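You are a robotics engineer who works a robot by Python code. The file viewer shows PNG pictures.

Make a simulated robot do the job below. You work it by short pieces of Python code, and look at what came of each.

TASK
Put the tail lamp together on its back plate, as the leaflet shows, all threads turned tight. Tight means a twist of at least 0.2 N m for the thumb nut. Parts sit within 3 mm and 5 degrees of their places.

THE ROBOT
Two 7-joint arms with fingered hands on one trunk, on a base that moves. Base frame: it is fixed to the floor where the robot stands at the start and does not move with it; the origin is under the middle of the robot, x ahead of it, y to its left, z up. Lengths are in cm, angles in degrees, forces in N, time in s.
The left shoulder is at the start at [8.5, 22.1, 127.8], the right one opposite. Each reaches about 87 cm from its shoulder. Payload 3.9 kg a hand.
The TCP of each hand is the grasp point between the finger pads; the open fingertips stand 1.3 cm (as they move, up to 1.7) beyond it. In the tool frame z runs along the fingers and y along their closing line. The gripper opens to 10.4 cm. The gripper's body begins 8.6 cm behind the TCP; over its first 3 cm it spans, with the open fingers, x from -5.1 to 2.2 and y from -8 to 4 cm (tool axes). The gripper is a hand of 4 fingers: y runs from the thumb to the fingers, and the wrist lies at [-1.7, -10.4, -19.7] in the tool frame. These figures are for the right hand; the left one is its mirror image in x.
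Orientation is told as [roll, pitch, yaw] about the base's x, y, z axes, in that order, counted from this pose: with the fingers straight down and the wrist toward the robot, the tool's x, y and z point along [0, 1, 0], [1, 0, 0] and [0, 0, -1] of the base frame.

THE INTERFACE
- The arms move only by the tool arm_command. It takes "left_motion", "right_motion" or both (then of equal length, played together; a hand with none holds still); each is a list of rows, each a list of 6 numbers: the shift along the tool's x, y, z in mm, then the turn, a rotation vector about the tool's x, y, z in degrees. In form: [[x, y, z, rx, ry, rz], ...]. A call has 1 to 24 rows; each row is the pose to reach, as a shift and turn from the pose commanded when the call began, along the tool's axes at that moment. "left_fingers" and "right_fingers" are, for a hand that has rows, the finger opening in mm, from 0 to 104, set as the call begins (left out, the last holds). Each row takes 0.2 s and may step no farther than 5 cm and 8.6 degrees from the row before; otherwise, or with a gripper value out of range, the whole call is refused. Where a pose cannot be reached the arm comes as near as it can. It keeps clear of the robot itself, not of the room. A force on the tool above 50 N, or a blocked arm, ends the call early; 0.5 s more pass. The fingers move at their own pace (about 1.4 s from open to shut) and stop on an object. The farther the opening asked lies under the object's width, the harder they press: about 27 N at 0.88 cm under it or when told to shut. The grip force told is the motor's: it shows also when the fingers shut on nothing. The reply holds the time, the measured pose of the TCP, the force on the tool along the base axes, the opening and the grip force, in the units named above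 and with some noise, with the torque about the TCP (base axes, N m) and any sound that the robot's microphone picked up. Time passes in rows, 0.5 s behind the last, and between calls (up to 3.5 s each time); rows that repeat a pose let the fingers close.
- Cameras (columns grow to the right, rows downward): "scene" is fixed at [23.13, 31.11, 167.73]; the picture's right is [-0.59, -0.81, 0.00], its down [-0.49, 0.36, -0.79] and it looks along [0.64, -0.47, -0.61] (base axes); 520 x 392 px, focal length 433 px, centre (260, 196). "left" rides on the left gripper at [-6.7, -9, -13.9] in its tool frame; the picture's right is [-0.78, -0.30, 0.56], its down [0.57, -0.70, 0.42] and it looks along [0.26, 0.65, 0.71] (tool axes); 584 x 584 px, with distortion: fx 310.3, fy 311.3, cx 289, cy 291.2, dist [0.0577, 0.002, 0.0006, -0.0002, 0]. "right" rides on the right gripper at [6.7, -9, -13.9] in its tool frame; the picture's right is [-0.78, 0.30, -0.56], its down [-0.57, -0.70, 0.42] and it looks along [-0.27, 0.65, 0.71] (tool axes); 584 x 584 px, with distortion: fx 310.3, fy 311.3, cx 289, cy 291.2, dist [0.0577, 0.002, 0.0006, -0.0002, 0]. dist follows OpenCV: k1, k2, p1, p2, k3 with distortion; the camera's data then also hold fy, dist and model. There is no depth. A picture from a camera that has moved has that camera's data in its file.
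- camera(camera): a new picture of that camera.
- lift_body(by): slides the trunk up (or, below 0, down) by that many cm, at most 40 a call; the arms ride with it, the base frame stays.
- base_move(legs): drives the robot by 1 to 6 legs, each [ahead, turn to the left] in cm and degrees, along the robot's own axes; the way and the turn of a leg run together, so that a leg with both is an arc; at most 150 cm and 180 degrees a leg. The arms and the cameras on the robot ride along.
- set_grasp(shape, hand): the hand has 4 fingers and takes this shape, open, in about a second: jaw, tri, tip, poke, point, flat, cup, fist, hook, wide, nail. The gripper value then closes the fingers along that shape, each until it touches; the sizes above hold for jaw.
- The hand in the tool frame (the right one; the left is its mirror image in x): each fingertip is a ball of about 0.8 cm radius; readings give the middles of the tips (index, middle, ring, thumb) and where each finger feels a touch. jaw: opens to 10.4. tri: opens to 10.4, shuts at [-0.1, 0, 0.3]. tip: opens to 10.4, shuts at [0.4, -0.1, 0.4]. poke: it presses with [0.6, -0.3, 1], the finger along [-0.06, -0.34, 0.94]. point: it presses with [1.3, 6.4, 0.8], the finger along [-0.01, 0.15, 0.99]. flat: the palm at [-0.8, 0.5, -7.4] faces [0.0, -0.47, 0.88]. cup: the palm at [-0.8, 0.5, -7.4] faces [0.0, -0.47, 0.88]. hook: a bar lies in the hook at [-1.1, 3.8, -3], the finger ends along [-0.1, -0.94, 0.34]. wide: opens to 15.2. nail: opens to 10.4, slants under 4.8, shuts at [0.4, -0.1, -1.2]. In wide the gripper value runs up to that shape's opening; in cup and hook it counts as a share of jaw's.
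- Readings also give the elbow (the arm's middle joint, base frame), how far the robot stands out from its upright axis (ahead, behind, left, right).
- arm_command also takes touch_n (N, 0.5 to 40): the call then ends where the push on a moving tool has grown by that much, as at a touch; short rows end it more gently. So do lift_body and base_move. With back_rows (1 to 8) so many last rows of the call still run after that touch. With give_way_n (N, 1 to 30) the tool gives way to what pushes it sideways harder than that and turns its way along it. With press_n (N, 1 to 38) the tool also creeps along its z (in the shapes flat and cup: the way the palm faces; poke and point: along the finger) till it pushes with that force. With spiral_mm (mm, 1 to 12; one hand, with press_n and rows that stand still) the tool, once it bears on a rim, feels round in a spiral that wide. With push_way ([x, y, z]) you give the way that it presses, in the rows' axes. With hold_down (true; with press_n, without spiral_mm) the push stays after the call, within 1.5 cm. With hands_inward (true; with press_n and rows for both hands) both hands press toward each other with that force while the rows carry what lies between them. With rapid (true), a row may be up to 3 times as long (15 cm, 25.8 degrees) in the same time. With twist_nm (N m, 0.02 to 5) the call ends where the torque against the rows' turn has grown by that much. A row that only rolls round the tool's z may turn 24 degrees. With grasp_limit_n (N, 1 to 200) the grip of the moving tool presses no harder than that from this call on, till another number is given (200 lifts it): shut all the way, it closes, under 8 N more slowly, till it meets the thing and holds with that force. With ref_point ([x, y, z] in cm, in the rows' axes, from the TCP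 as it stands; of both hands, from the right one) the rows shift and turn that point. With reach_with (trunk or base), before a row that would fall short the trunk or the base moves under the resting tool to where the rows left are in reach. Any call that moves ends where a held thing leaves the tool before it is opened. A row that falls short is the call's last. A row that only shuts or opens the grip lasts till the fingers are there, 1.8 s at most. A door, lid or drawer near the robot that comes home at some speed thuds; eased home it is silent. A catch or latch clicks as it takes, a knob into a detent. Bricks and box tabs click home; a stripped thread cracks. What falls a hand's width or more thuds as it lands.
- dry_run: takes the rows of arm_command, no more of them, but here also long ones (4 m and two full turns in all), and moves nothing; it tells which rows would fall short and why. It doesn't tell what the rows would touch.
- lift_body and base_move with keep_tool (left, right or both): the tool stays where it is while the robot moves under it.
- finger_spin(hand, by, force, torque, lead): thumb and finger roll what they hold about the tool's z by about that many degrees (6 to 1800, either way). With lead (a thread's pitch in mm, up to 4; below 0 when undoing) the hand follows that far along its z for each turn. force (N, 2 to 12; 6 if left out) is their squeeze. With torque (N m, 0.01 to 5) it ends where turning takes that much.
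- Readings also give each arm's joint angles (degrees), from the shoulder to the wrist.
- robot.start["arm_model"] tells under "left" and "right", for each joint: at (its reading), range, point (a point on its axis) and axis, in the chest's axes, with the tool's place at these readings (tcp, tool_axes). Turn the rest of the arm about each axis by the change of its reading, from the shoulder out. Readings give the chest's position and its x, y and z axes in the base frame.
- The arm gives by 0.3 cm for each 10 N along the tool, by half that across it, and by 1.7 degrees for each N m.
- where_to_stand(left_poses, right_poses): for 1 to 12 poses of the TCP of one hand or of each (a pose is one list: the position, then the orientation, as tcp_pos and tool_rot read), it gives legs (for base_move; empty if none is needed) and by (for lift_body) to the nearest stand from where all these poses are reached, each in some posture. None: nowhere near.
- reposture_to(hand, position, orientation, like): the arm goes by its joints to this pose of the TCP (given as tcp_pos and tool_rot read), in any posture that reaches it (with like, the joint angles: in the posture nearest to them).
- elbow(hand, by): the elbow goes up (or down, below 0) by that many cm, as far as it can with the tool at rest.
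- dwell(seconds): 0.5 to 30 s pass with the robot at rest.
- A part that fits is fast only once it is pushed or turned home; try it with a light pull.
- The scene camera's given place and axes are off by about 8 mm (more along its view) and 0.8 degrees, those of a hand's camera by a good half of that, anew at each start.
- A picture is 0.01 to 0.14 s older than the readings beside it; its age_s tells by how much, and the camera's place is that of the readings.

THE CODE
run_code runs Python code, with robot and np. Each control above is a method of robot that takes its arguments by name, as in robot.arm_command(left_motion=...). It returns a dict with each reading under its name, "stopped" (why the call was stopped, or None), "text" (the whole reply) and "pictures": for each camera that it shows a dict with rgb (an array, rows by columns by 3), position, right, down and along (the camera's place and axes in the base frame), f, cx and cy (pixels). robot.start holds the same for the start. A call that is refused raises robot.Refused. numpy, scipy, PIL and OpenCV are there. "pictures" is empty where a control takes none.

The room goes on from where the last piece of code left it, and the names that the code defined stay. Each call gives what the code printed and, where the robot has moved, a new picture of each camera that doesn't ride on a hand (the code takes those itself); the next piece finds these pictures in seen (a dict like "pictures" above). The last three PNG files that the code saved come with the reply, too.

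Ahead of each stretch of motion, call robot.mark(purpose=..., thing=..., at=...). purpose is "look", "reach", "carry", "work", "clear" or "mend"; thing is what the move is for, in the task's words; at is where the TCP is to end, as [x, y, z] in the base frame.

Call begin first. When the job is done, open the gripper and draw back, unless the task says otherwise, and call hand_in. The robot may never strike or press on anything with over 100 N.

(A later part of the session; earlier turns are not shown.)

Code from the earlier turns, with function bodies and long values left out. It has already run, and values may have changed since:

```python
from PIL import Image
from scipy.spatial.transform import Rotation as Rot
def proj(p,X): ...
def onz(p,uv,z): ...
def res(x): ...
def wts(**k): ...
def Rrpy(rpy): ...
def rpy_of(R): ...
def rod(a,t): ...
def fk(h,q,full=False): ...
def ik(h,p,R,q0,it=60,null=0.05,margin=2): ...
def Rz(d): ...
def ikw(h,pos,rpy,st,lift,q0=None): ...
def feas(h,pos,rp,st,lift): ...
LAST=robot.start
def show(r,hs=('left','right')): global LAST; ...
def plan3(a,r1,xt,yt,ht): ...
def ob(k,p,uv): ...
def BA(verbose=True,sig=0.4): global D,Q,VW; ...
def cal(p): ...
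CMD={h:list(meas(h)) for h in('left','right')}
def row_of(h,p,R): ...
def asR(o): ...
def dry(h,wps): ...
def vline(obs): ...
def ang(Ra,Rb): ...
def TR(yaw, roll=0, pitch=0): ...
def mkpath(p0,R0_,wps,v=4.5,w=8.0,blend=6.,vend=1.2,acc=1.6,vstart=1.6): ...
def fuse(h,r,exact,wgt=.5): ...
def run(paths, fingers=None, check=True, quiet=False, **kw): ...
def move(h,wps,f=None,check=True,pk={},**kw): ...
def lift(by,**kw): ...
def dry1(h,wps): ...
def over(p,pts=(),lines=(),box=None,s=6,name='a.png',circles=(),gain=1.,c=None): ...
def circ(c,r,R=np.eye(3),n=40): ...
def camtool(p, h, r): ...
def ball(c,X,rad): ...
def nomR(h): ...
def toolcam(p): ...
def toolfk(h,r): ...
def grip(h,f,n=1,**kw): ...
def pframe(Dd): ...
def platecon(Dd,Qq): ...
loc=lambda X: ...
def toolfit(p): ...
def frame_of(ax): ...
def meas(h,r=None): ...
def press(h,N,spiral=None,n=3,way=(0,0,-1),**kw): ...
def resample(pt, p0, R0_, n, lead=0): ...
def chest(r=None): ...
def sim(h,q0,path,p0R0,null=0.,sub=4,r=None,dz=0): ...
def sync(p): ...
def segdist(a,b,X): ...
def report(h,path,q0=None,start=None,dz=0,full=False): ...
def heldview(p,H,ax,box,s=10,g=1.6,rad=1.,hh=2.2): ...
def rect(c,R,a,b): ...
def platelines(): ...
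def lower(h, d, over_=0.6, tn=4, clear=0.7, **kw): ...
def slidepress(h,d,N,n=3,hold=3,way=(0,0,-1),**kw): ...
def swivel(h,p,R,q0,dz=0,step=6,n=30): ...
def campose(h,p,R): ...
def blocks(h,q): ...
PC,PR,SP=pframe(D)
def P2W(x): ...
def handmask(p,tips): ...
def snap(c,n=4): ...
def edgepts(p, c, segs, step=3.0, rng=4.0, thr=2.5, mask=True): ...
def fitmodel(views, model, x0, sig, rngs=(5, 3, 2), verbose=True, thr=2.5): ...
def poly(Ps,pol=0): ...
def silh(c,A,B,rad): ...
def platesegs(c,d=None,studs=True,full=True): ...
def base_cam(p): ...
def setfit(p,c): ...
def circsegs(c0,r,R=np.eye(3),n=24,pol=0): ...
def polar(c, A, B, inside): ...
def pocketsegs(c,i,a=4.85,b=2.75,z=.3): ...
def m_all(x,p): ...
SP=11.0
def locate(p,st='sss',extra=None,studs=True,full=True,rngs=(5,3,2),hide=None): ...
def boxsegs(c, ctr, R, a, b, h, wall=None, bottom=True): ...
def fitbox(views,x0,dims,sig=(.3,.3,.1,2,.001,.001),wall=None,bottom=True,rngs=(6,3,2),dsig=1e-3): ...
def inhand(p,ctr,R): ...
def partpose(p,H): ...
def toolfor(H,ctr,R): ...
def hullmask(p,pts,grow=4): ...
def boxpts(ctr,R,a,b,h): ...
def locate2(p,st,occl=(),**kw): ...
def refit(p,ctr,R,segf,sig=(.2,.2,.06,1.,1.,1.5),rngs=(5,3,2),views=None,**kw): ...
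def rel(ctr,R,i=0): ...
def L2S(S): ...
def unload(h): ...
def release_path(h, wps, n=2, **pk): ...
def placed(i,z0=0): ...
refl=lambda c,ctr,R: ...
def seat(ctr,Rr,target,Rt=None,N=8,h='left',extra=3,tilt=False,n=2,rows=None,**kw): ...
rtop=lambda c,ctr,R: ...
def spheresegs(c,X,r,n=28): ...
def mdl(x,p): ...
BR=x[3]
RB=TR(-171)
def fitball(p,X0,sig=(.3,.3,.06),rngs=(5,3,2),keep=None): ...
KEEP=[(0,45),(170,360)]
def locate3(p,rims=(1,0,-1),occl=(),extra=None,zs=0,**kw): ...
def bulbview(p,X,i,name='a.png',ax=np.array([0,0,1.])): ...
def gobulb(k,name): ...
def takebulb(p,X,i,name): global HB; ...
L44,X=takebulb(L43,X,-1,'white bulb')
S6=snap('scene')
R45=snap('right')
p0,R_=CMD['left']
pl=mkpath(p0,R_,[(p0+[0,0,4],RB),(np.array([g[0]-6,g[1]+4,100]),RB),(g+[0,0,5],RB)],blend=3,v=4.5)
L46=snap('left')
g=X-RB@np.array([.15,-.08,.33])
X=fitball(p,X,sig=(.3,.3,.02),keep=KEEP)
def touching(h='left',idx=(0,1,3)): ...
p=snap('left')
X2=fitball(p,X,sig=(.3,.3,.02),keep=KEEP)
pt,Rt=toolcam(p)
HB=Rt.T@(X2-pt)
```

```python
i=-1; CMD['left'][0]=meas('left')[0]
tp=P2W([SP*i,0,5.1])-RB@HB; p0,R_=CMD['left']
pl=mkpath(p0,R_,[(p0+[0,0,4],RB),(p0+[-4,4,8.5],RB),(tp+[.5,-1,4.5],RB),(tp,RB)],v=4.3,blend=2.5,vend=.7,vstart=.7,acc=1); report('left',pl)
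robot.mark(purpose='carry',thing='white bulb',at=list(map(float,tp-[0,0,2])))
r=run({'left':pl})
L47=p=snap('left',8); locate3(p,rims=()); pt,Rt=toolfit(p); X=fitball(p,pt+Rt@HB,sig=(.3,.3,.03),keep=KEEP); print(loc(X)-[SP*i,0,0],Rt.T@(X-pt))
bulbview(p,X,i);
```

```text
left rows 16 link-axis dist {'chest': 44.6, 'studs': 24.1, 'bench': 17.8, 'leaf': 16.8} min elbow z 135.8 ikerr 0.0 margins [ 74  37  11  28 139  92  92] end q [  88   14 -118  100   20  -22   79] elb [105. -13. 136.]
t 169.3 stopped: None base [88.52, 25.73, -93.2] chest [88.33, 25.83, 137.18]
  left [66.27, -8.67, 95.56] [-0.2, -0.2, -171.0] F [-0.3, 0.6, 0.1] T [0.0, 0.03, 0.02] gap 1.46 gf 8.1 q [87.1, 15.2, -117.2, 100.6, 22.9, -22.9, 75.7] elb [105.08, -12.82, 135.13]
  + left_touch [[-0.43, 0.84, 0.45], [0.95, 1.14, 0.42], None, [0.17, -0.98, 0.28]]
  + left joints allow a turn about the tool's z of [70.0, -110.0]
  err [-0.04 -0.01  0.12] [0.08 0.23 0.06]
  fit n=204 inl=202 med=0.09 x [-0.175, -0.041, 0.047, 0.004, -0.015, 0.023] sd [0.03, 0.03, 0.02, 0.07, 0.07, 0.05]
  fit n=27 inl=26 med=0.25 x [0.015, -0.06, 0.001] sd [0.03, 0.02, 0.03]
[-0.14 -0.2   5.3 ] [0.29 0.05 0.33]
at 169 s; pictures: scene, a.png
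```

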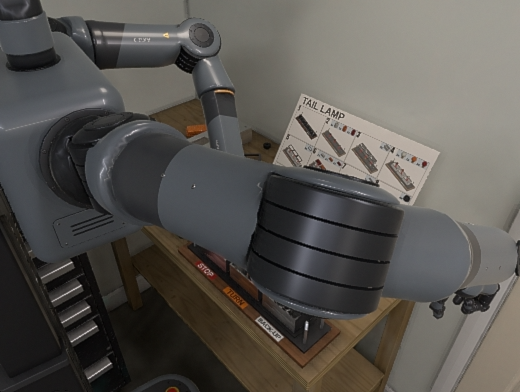

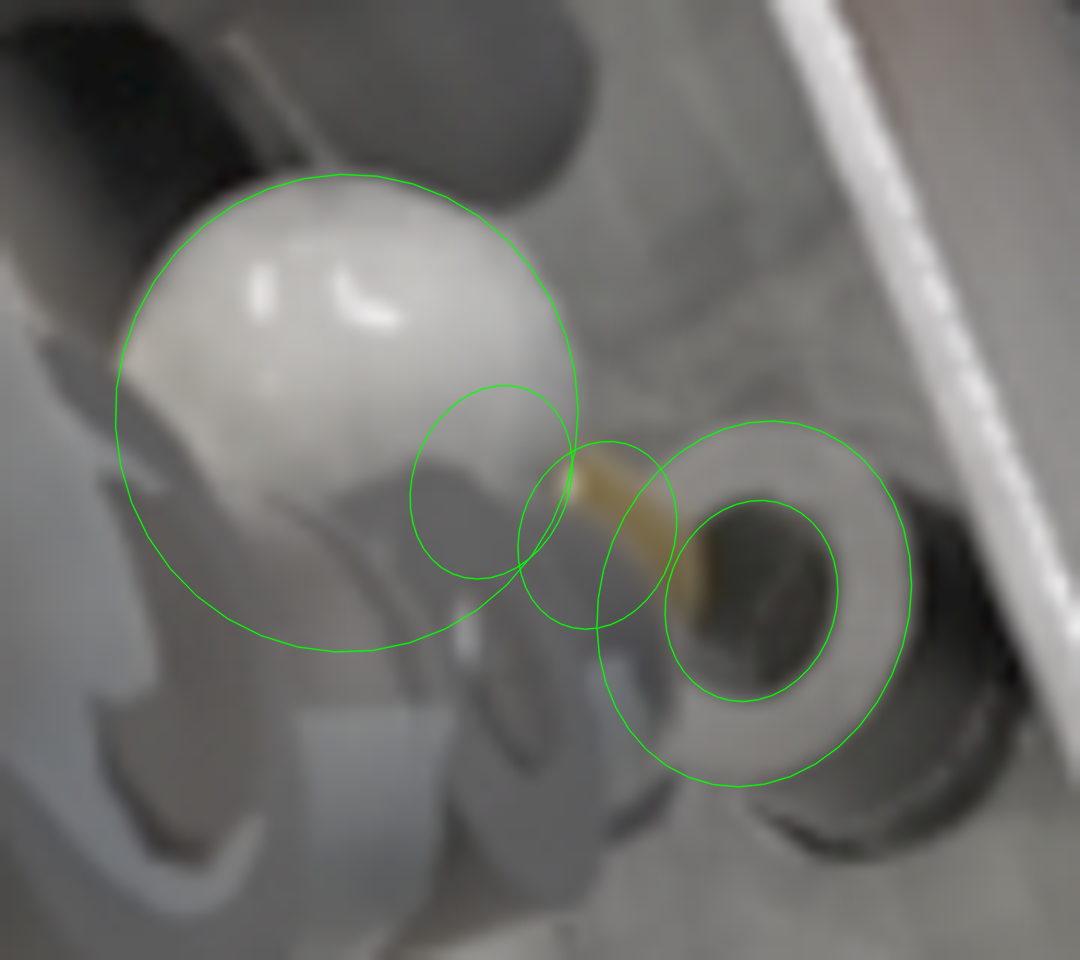

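```python
u=proj(cal(L47),X-[0,0,2.35])+np.array([35,48])/12; bot=onz(cal(L47),u,X[2]-2.35); off=PR.T@(bot-X); print(off,loc(bot)+[SP,0,0])
ax=(X-bot)/np.linalg.norm(X-bot); rv=np.cross([0,0,1],ax); print(np.degrees(PR.T@rv))
robot.mark(purpose='work',thing='white bulb',at=[66.4,-8.5,93.4])
CMD['left'][0]=meas('left')[0]
Rt_=Rot.from_rotvec(rv*.8).as_matrix()@PR
r=seat(bot,Rt_,P2W([-SP,0,.7]),N=6,tilt=True,n=2,rows=11)
L48=snap('left'); S=locate3(L48,rims=()); pt,Rt=toolfit(L48); X=fitball(L48,pt+Rt@HB,sig=(.3,.3,.03),keep=KEEP); print(loc(X)+[SP,0,0],Rt.T@(X-pt))
```

```text
[ 0.34  0.11 -2.35] [ 0.2  -0.09  2.95]
[ 2.67 -8.24  0.  ]
t 172.2 stopped: None base [88.52, 25.73, -93.2] chest [88.46, 25.93, 137.07]
  left [66.01, -8.43, 94.52] [2.2, -7.1, -171.3] F [0.3, 0.4, 4.2] T [-0.01, 0.02, 0.01] gap 1.45 gf 8.0 q [74.6, 19.1, -112.8, 99.6, 7.1, -25.3, 75.4] elb [108.9, -11.91, 129.79]
  + left_mean force [0.27, 0.34, 4.09]
  + left_touch [[-0.35, 0.83, 0.49], [1.02, 1.02, 0.27], None, [0.24, -0.93, 0.23]]
  + right_mean force [-0.16, 0.07, -0.07]
  + left joints allow a turn about the tool's z of [90.0, -110.0]
  moved (plate axes) [-0.11 -0.   -0.99] wanted [-0.2   0.09 -2.25]
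  fit n=152 inl=152 med=0.04 x [0.055, -0.058, 0.072, -0.007, 0.002, -0.054] sd [0.03, 0.03, 0.04, 0.07, 0.07, 0.05]
  fit n=27 inl=24 med=0.22 x [-0.054, -0.135, 0.004] sd [0.03, 0.03, 0.03]
[-0.34 -0.09  4.2 ] [0.35 0.13 0.35]
at 172 s; pictures: scene
```

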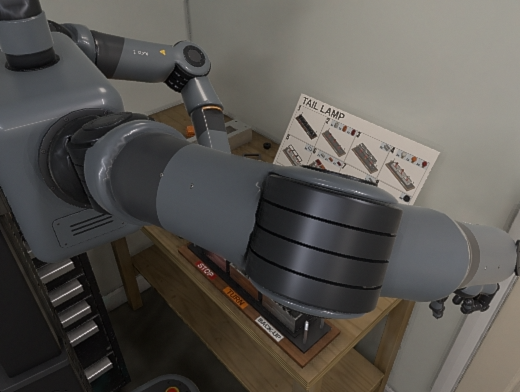

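```python
L48b=snap('left',12); L48b['fit']=L48['fit']
i1=bulbview(L48b,X,-1,None); i2=over(L48b,box=[255,325,345,405],s=12,gain=2.2,name=None)[0]; Image.fromarray(np.hstack([i1,i2])[:,60:-60]).resize((1700,800)).save('a.png')
print(np.degrees(Rot.from_matrix(toolcam(L48)[1]@toolcam(L47)[1].T).as_rotvec())@PR, PR.T@(toolfit(L48)[0]-toolfit(L47)[0]))
```

```text
[-2.63  6.85 -0.01] [-0.08  0.18 -1.13]
at 172 s; pictures: a.png
```

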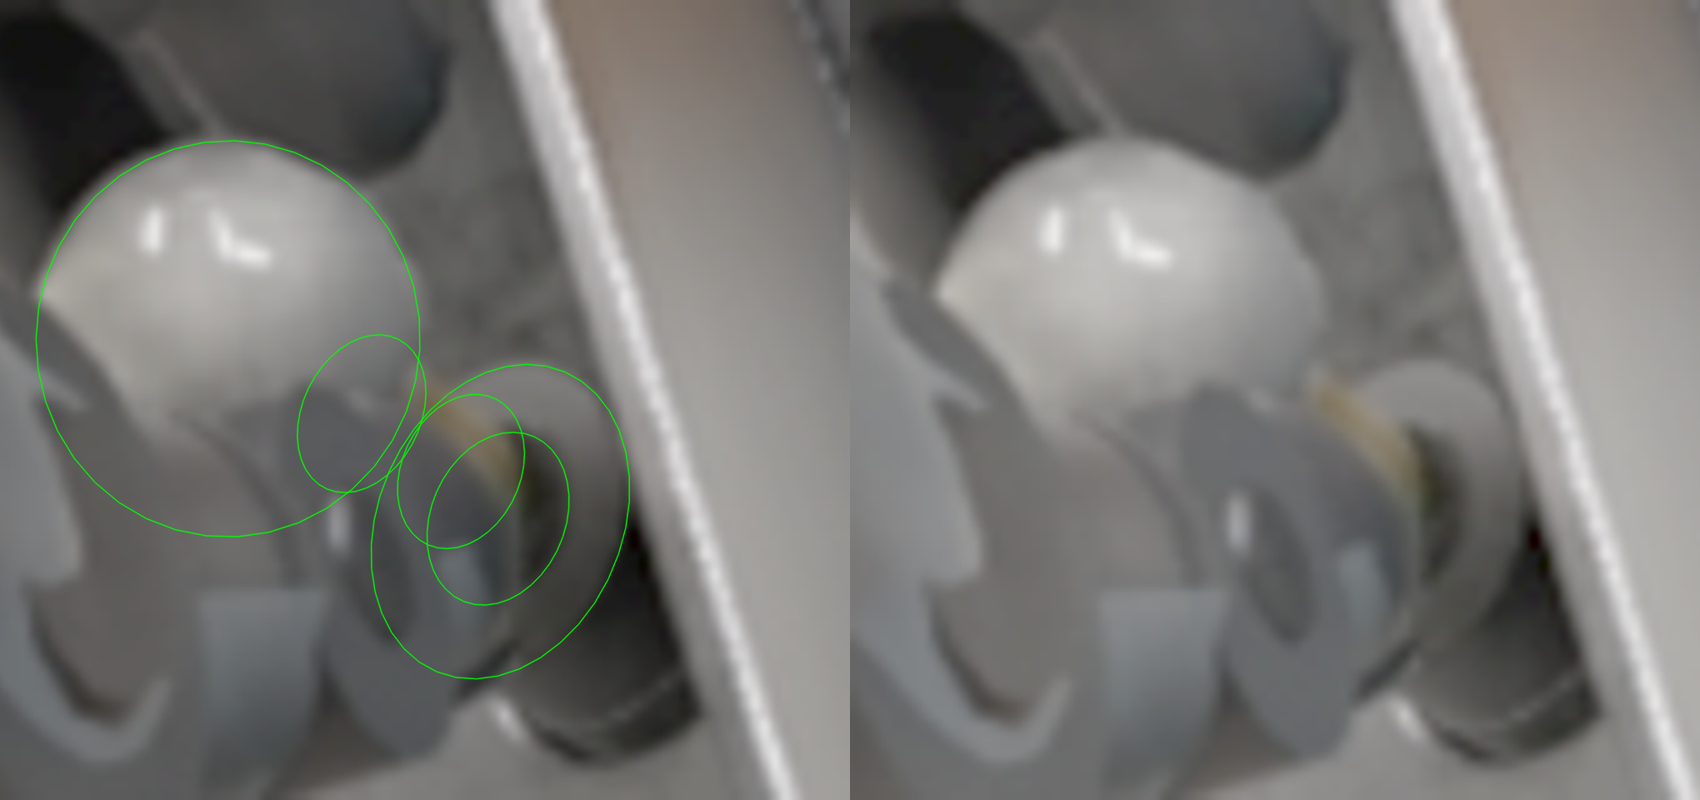

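```python
c=cal(L48); hc=P2W([-SP,0,1.7]); bot=onz(c,proj(c,hc)+[-4.0,-4.0],hc[2]); d=hc-bot; print(PR.T@d)
p0,R_=CMD['left']
r=run({'left':[(p0+[0,0,.4]+d*.3,R_),(p0+[0,0,.4]+d,R_)]})
p=snap('left',8); locate3(p,rims=()); pt,Rt=toolfit(p); X=fitball(p,pt+Rt@HB,sig=(.3,.3,.03),keep=KEEP); print(loc(X)+[SP,0,0],Rt.T@(X-pt)); L49=p
bulbview(p,X,-1);
```

```text
[0.41 0.21 0.  ]
t 173.0 stopped: None base [88.52, 25.73, -93.2] chest [88.51, 25.8, 137.19]
  left [66.62, -8.36, 94.6] [2.1, -7.1, -171.1] F [0.1, 0.2, 0.3] T [0.01, 0.0, 0.0] gap 1.55 gf 7.9 q [74.7, 20.0, -112.9, 100.8, 6.9, -25.7, 75.4] elb [109.39, -11.96, 130.02]
  + left_touch [[-0.38, 0.96, 0.52], [0.99, 1.08, 0.42], None, [0.2, -0.96, 0.22]]
  + left joints allow a turn about the tool's z of [90.0, -110.0]
  err [ 0.07  0.02 -0.19] [-0.29  0.24  0.05]
  fit n=128 inl=127 med=0.05 x [-0.128, 0.001, 0.025, -0.023, -0.06, -0.051] sd [0.03, 0.03, 0.08, 0.07, 0.07, 0.06]
  fit n=27 inl=27 med=0.24 x [-0.018, -0.138, 0.002] sd [0.03, 0.03, 0.03]
[ 0.22 -0.06  4.36] [0.36 0.09 0.34]
at 173 s; pictures: scene, a.png
```

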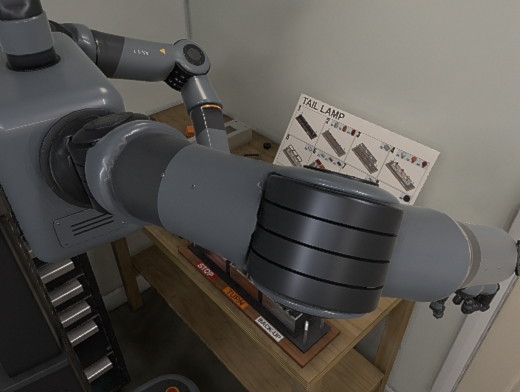

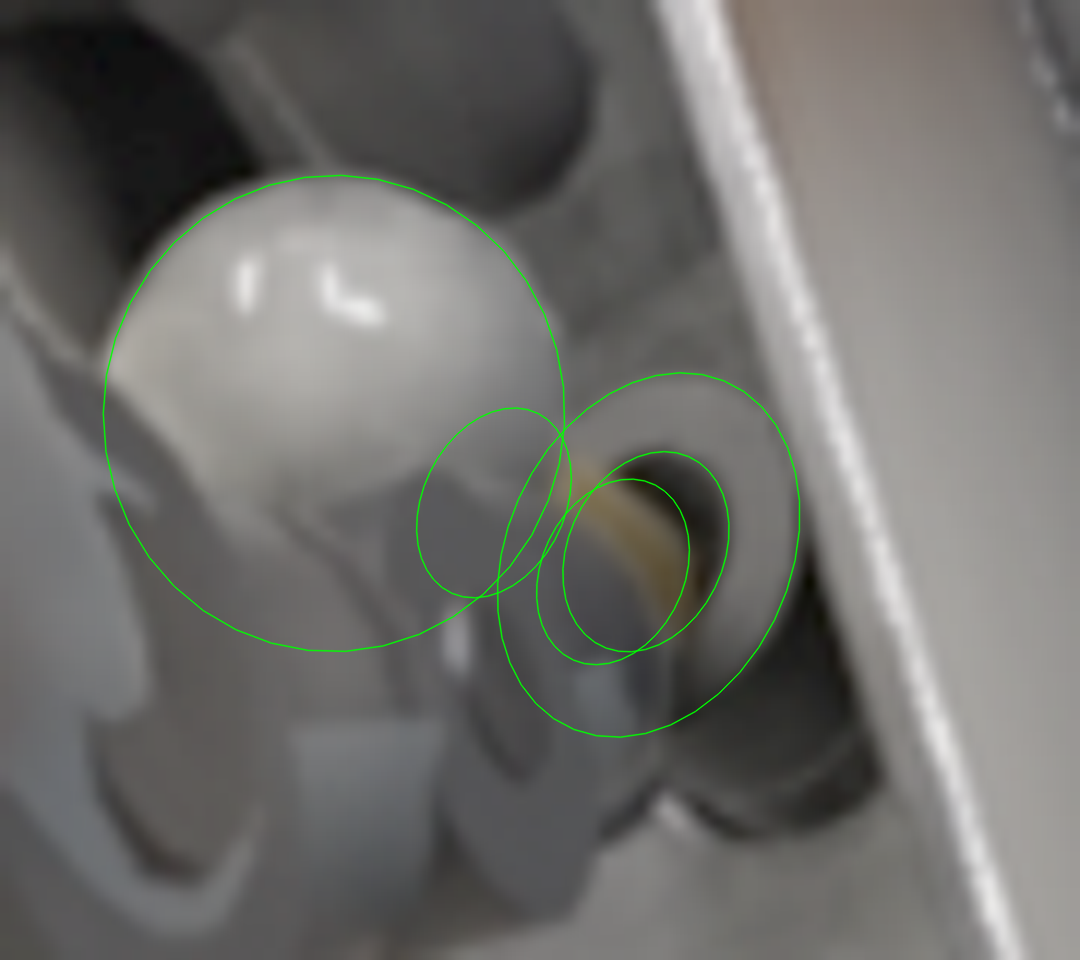

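```python
r=slidepress('left',PR@[-.17,.08,0],6,n=1,hold=10)
p=snap('left',4); locate3(p,rims=()); pt,Rt=toolfit(p); X=fitball(p,pt+Rt@HB,sig=(.3,.3,.03),keep=KEEP); print(loc(X)+[SP,0,0],Rt.T@(X-pt)); L50=p
```

```text
t 175.3 stopped: None base [88.52, 25.73, -93.2] chest [88.42, 25.88, 137.11]
  left [66.29, -8.21, 94.32] [2.1, -7.2, -171.2] F [-1.7, 0.6, 5.4] T [-0.05, -0.03, -0.03] gap 1.64 gf 8.4 q [74.1, 19.3, -112.8, 99.9, 6.7, -25.7, 75.2] elb [109.03, -11.71, 129.63]
  + left_mean force [-0.3, 0.15, 5.19]
  + left_touch [[-0.35, 0.91, 0.41], [1.07, 1.06, 0.38], None, [0.2, -0.89, 0.29]]
  + right_mean force [0.01, -0.38, 0.09]
  + left joints allow a turn about the tool's z of [90.0, -110.0]
  moved [-0.42  0.14 -0.23] now [66.21 -8.09 94.49]
  fit n=88 inl=88 med=0.07 x [-0.057, 0.096, -0.002, -0.029, -0.02, -0.034] sd [0.04, 0.03, 0.07, 0.07, 0.07, 0.07]
  fit n=29 inl=26 med=0.33 x [-0.135, -0.225, 0.005] sd [0.03, 0.03, 0.03]
[-0.21  0.08  4.05] [0.43 0.22 0.36]
at 175 s; pictures: scene
```

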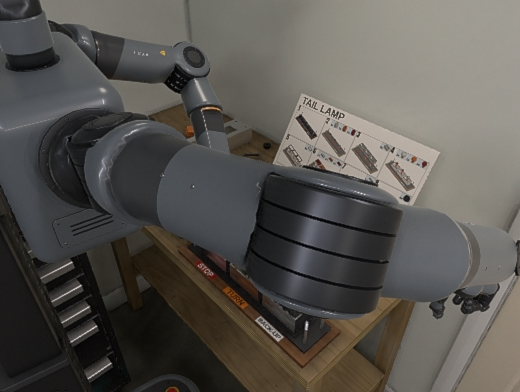

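```python
L50b=snap('left',12); L50b['fit']=L50['fit']
i1=bulbview(L50b,X,-1,None); i2=over(L50b,box=[255,325,345,405],s=12,gain=2.2,name=None)[0]; Image.fromarray(np.hstack([i1,i2])[:,60:-60]).resize((1700,800)).save('a.png')
print(LAST['left_fingertips'])
```

```text
[[-0.79, 1.35, 0.41], [1.13, 1.7, 0.34], [2.93, -0.41, -6.44], [0.12, -1.49, 0.13]]
at 175 s; pictures: a.png
```

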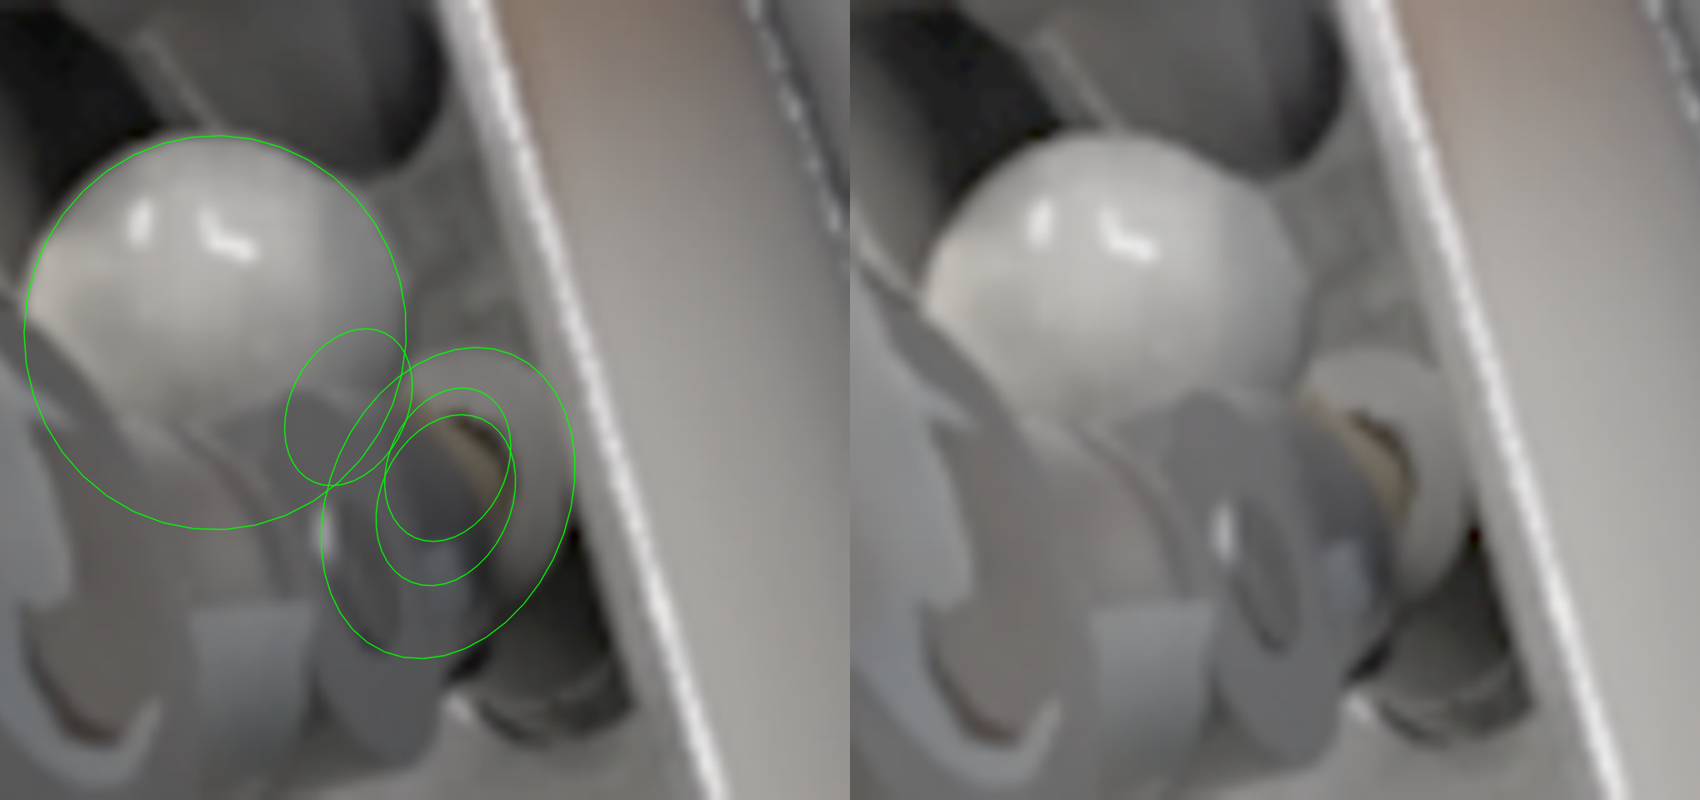

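```python
p0,R_=CMD['left']
ds=[[-.08,0,0],[-.16,0,0],[-.16,0,0],[-.16,0,0],[-.05,0,0],[.07,-.03,0],[.17,-.06,0]]+[[.17,-.06,0]]*6
rows=[row_of('left',p0+PR@d,R_) for d in ds]; a,_=meas('left')
r=robot.arm_command(left_motion=rows,press_n=5,push_way=[float(x) for x in R_.T@[0,0,-1.]],grasp_limit_n=12); show(r,['left']); b,_=meas('left'); print(PR.T@(b-a)); CMD['left'][0]=b
p=snap('left',8); locate3(p,rims=()); pt,Rt=toolfit(p); X=fitball(p,pt+Rt@HB,sig=(.3,.3,.03),keep=KEEP); print(loc(X)+[SP,0,0],Rt.T@(X-pt)); L51=p
bulbview(p,X,-1);
```

```text
t 178.1 stopped: None base [88.52, 25.73, -93.2] chest [88.38, 25.87, 137.11]
  left [66.36, -8.26, 94.45] [2.1, -7.1, -171.2] F [-2.4, 0.0, 4.3] T [-0.05, 0.03, 0.0] gap 1.44 gf 11.8 q [73.9, 19.7, -112.7, 100.2, 6.5, -25.6, 75.1] elb [109.52, -11.88, 129.31]
  + left_mean force [-2.26, 0.58, 4.65]
  + left_touch [[-0.3, 0.92, 0.31], [0.93, 1.21, 0.37], None, [0.22, -0.85, 0.21]]
  + right_mean force [-0.17, -0.13, 0.01]
  + left joints allow a turn about the tool's z of [90.0, -110.0]
[ 0.15 -0.14 -0.15]
  fit n=86 inl=86 med=0.09 x [-0.081, -0.065, -0.058, 0.021, -0.034, -0.053] sd [0.04, 0.03, 0.08, 0.07, 0.07, 0.07]
  fit n=28 inl=24 med=0.33 x [-0.135, -0.212, 0.004] sd [0.03, 0.03, 0.03]
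[-0.15  0.05  4.04] [0.42 0.22 0.36]
at 178 s; pictures: scene, a.png
```

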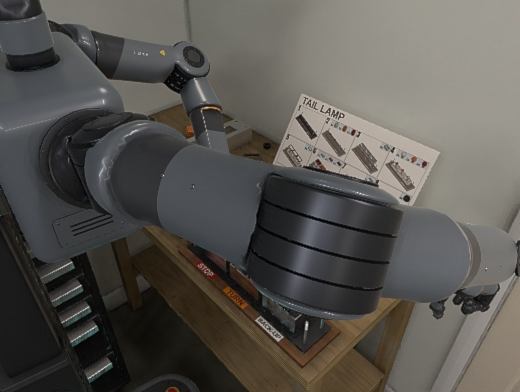

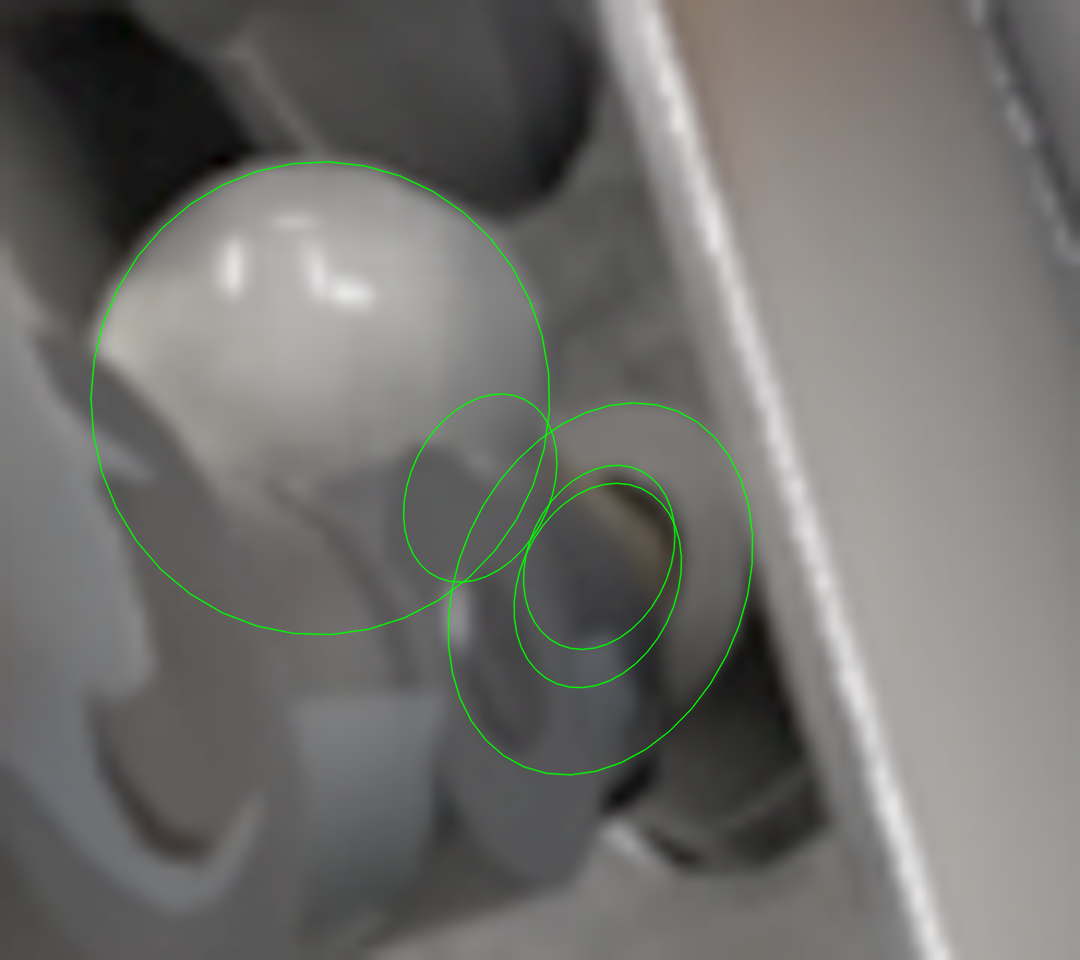

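```python
import inspect
print(LAST['text'])
print(CMD['left'][0], rpy_of(CMD['left'][1]))
print(HB, BR)
```

```text
clock: 178.1
left_tcp_pos: [66.36, -8.26, 94.45]
left_tool_rot: [2.1, -7.1, -171.2]
left_wrist_force: [-2.4, 0.0, 4.3]
left_mean force: [-2.26, 0.58, 4.65]
left_ft_torque: [-0.05, 0.03, 0.0]
left_finger_gap: 1.44
left_gripper_force: 11.8
left_shape: tri
left_fingertips: [[-0.79, 1.35, 0.41], [1.13, 1.7, 0.34], [2.93, -0.41, -6.44], [0.04, -1.49, 0.22]]
left_touch: [[-0.3, 0.92, 0.31], [0.93, 1.21, 0.37], -, [0.22, -0.85, 0.21]]
left_joint angles: [73.9, 19.7, -112.7, 100.2, 6.5, -25.6, 75.1]
left_elbow: [109.52, -11.88, 129.31]
right_tcp_pos: [41.61, -24.14, 106.1]
right_tool_rot: [-0.1, -0.1, -104.0]
right_wrist_force: [-0.8, 0.3, -0.1]
right_mean force: [-0.17, -0.13, 0.01]
right_ft_torque: [0.0, 0.01, 0.02]
right_finger_gap: 3.28
right_gripper_force: 0.0
right_shape: tri
right_fingertips: [[0.89, 2.44, 0.45], [-1.18, 2.42, 0.33], [-3.01, -0.73, -5.39], [-0.04, -2.46, 0.3]]
right_joint angles: [93.6, 100.3, -123.9, 99.0, -102.4, 23.0, -140.5]
right_elbow: [38.52, 13.48, 146.16]
left joints allow a turn about the tool's z of: [90.0, -110.0]
trunk travel left (down, up): [-82.3, 11.7]
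robot x, y, heading: [88.52, 25.73, -93.2]
stands out: [58.5, 23.5, 30.1, 56.6]
chest position: [88.38, 25.87, 137.11]
chest axes: [[-0.0568, -0.9984, 0.0003], [0.9984, -0.0568, 0.0004], [-0.0004, 0.0003, 1.0]]
[66.37 -8.22 94.34] [   1.89   -6.82 -171.09]
[0.23 0.05 0.34] 1.140781993821274
at 178 s; pictures: none, as the robot has not moved
```

```python
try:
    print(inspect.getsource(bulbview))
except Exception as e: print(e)
import dis
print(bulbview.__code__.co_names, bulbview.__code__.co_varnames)
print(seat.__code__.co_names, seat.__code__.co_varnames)
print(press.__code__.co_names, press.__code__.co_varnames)
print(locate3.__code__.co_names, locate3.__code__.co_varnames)
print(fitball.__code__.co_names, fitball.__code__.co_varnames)
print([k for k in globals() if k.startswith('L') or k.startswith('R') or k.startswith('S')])
p=snap('left')
from PIL import Image
Image.fromarray(np.clip(p['rgb'],0,255).astype(np.uint8)).resize((1168,1168),Image.LANCZOS).save('a.png')
```

```text
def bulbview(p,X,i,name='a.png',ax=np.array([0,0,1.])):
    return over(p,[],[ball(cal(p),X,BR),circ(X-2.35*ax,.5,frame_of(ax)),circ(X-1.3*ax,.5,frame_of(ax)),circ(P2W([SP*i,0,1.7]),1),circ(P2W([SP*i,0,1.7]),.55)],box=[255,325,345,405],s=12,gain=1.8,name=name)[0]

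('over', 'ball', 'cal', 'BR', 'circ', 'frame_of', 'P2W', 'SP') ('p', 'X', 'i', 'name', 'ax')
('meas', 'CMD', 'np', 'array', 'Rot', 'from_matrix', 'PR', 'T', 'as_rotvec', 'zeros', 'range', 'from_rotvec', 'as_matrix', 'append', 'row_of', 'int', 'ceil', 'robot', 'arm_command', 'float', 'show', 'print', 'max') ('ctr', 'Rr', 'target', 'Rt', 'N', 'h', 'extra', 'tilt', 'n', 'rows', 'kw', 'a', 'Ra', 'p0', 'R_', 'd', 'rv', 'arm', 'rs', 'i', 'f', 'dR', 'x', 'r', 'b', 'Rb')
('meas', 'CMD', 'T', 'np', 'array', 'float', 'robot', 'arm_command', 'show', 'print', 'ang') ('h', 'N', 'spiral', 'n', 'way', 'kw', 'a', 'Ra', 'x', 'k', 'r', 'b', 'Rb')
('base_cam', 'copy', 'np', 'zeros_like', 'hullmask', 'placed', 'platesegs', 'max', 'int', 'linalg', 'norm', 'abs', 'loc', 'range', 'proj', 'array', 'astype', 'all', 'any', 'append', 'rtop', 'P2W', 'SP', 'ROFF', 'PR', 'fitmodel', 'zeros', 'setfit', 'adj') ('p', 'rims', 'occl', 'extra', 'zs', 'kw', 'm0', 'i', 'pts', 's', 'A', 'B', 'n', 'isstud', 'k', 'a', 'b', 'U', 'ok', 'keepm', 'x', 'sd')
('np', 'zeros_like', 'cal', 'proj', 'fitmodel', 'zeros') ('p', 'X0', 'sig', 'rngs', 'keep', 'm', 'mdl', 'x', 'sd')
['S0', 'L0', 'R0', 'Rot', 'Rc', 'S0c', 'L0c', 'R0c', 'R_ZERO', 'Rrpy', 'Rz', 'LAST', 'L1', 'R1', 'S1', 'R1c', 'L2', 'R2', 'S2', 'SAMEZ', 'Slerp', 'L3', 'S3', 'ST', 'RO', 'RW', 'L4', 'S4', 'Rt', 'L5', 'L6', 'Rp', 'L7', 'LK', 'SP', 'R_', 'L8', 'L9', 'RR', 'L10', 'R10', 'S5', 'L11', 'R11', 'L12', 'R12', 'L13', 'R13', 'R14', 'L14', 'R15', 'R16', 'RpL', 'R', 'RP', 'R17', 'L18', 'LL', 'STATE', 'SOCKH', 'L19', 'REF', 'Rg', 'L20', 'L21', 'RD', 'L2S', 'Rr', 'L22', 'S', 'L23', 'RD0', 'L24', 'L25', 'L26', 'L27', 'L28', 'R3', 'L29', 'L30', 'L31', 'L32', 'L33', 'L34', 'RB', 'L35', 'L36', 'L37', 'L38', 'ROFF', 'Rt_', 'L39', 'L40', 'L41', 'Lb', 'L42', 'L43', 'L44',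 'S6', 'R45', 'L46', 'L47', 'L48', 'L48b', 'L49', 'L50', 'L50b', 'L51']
at 178 s; pictures: a.png
```

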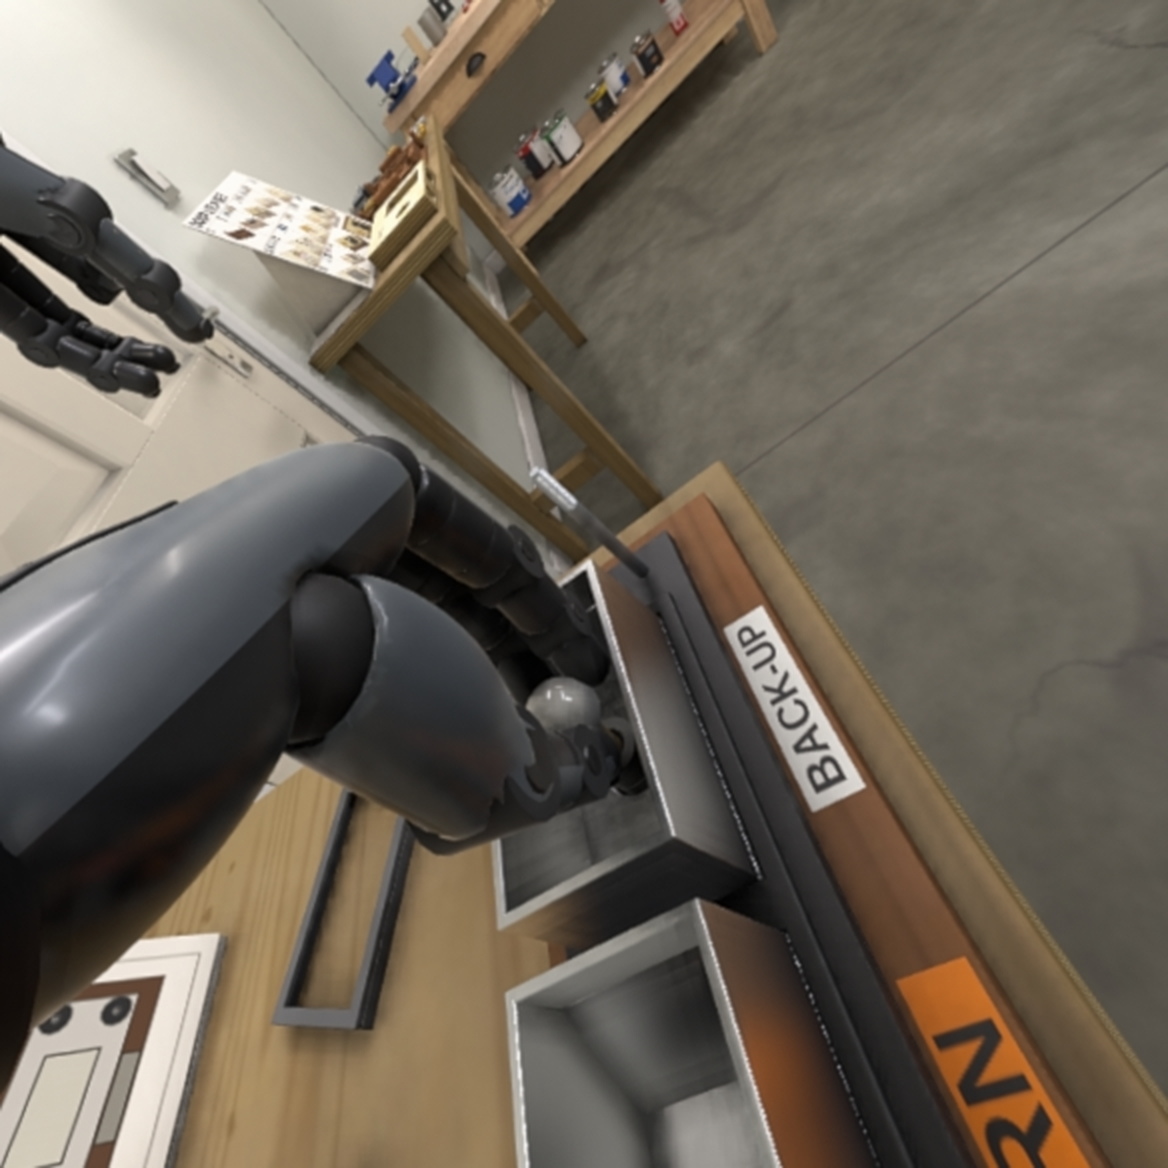

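```python
L52=snap('left',8); locate3(L52)
X=fitball(L52,P2W([-SP-.15,.05,4.04]),keep=KEEP); print(loc(X)-[-SP,0,0])
bulbview(L52,X,-1)
over(L52,box=[255,325,345,405],s=12,gain=2.2,name='b.png');
```

```text
  fit n=435 inl=411 med=0.21 x [-0.167, 0.002, -0.192, 0.126, 0.196, 0.114] sd [0.02, 0.02, 0.01, 0.06, 0.05, 0.05]
  fit n=27 inl=24 med=0.36 x [0.044, -0.043, 0.008] sd [0.05, 0.05, 0.06]
[-0.11  0.    4.05]
at 178 s; pictures: a.png, b.png
```

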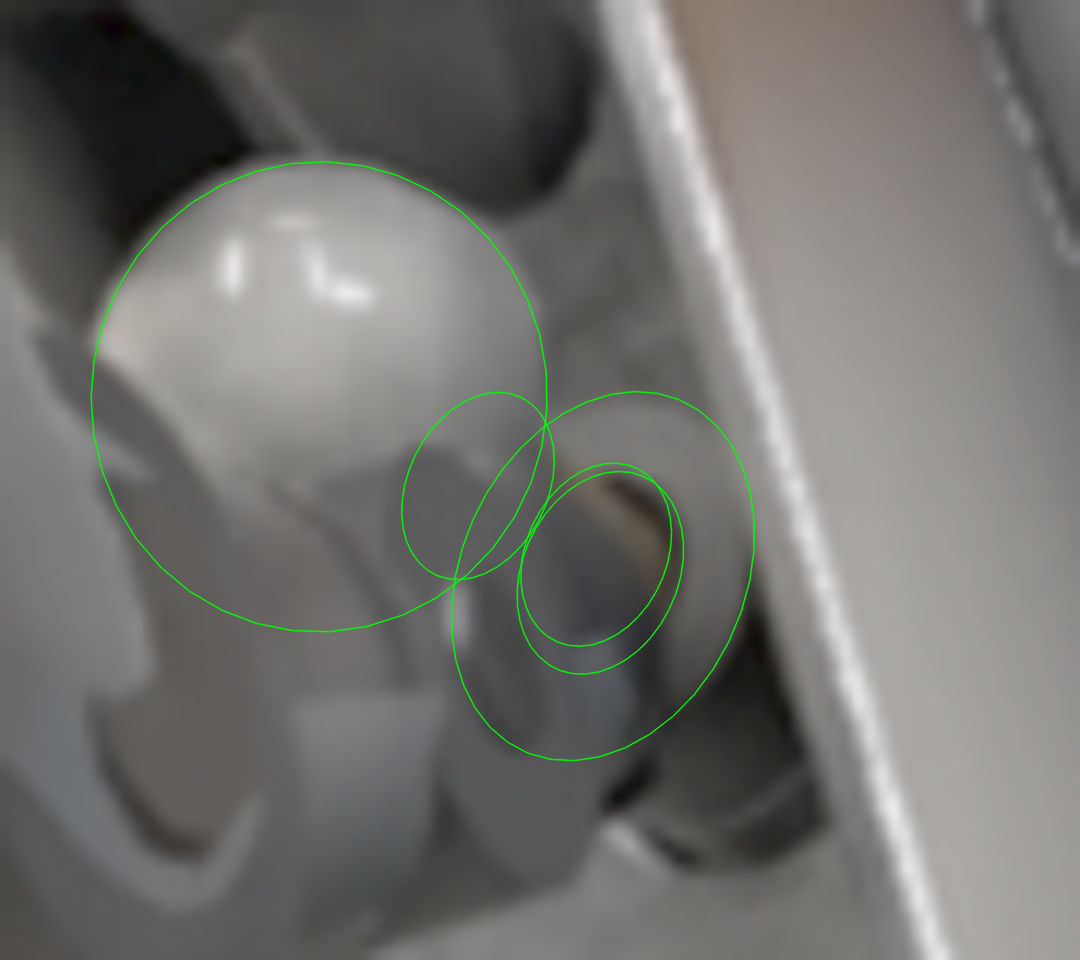

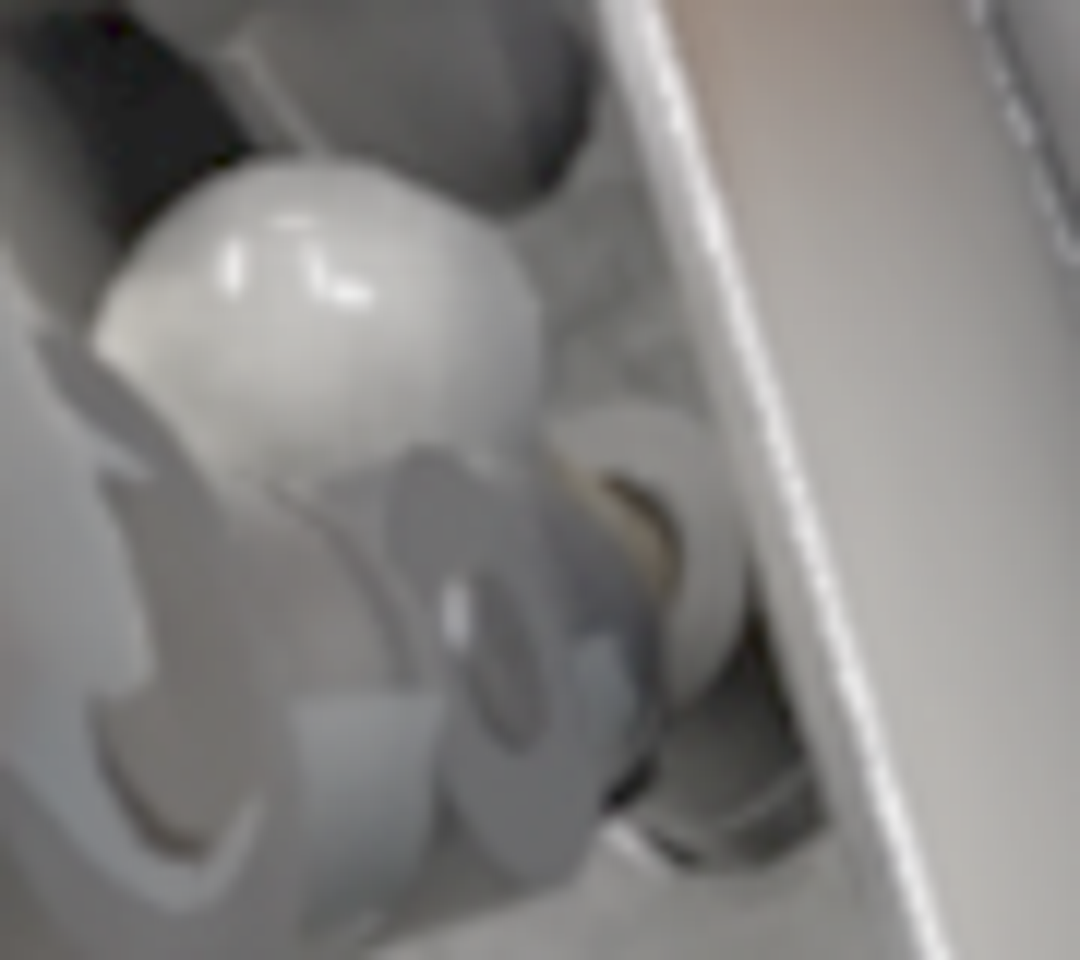

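```python
robot.mark(purpose='work',thing='white bulb',at=list(P2W([-SP,0,3.4])))
h='left'; a,Ra=meas(h); p0,R_=CMD[h]
d=PR@np.array([-.27,0,0]); up=np.array([0,0,.1])
rows=[row_of(h,p0+up,R_)]+[row_of(h,p0+up+d*(i+1)/3,R_) for i in range(3)]; rows+=[rows[-1]]*2
r=robot.arm_command(left_motion=rows,press_n=2,push_way=[float(x) for x in R_.T@np.array([0,0,-1.])]); show(r,[h]); b,Rb=meas(h); print('moved',PR.T@(b-a)); print(r.get('left_mean force'))
CMD[h]=[b-[0,0,.04*max(r['left_wrist_force'][2],0)],R_]
L53=snap('left',8); locate3(L53)
X=fitball(L53,X+b-a,keep=KEEP); print(loc(X)-[-SP,0,0])
bulbview(L53,X,-1)
over(L53,box=[255,325,345,405],s=12,gain=2.2,name='b.png');
```

```text
t 179.5 stopped: None base [88.52, 25.73, -93.1] chest [88.41, 25.86, 137.1]
  left [66.34, -8.26, 94.37] [2.1, -7.0, -171.1] F [0.3, 0.6, 1.5] T [-0.01, -0.05, -0.01] gap 1.41 gf 11.9 q [74.3, 19.4, -112.8, 100.2, 7.1, -25.8, 75.0] elb [109.23, -11.75, 129.47]
  + left_mean force [0.09, 1.03, 2.04]
  + left_touch [[-0.32, 0.8, 0.42], [1.06, 1.08, 0.36], None, [0.24, -0.86, 0.34]]
  + right_mean force [0.39, -0.19, -0.36]
  + left joints allow a turn about the tool's z of [90.0, -110.0]
moved [-0.05  0.04  0.05]
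[0.09, 1.03, 2.04]
  fit n=440 inl=418 med=0.21 x [-0.184, 0.021, -0.155, 0.092, 0.137, 0.107] sd [0.02, 0.02, 0.01, 0.06, 0.05, 0.05]
  fit n=25 inl=24 med=0.26 x [0.058, -0.012, -0.001] sd [0.05, 0.05, 0.06]
[-0.11  0.02  4.1 ]
at 180 s; pictures: scene, a.png, b.png
```

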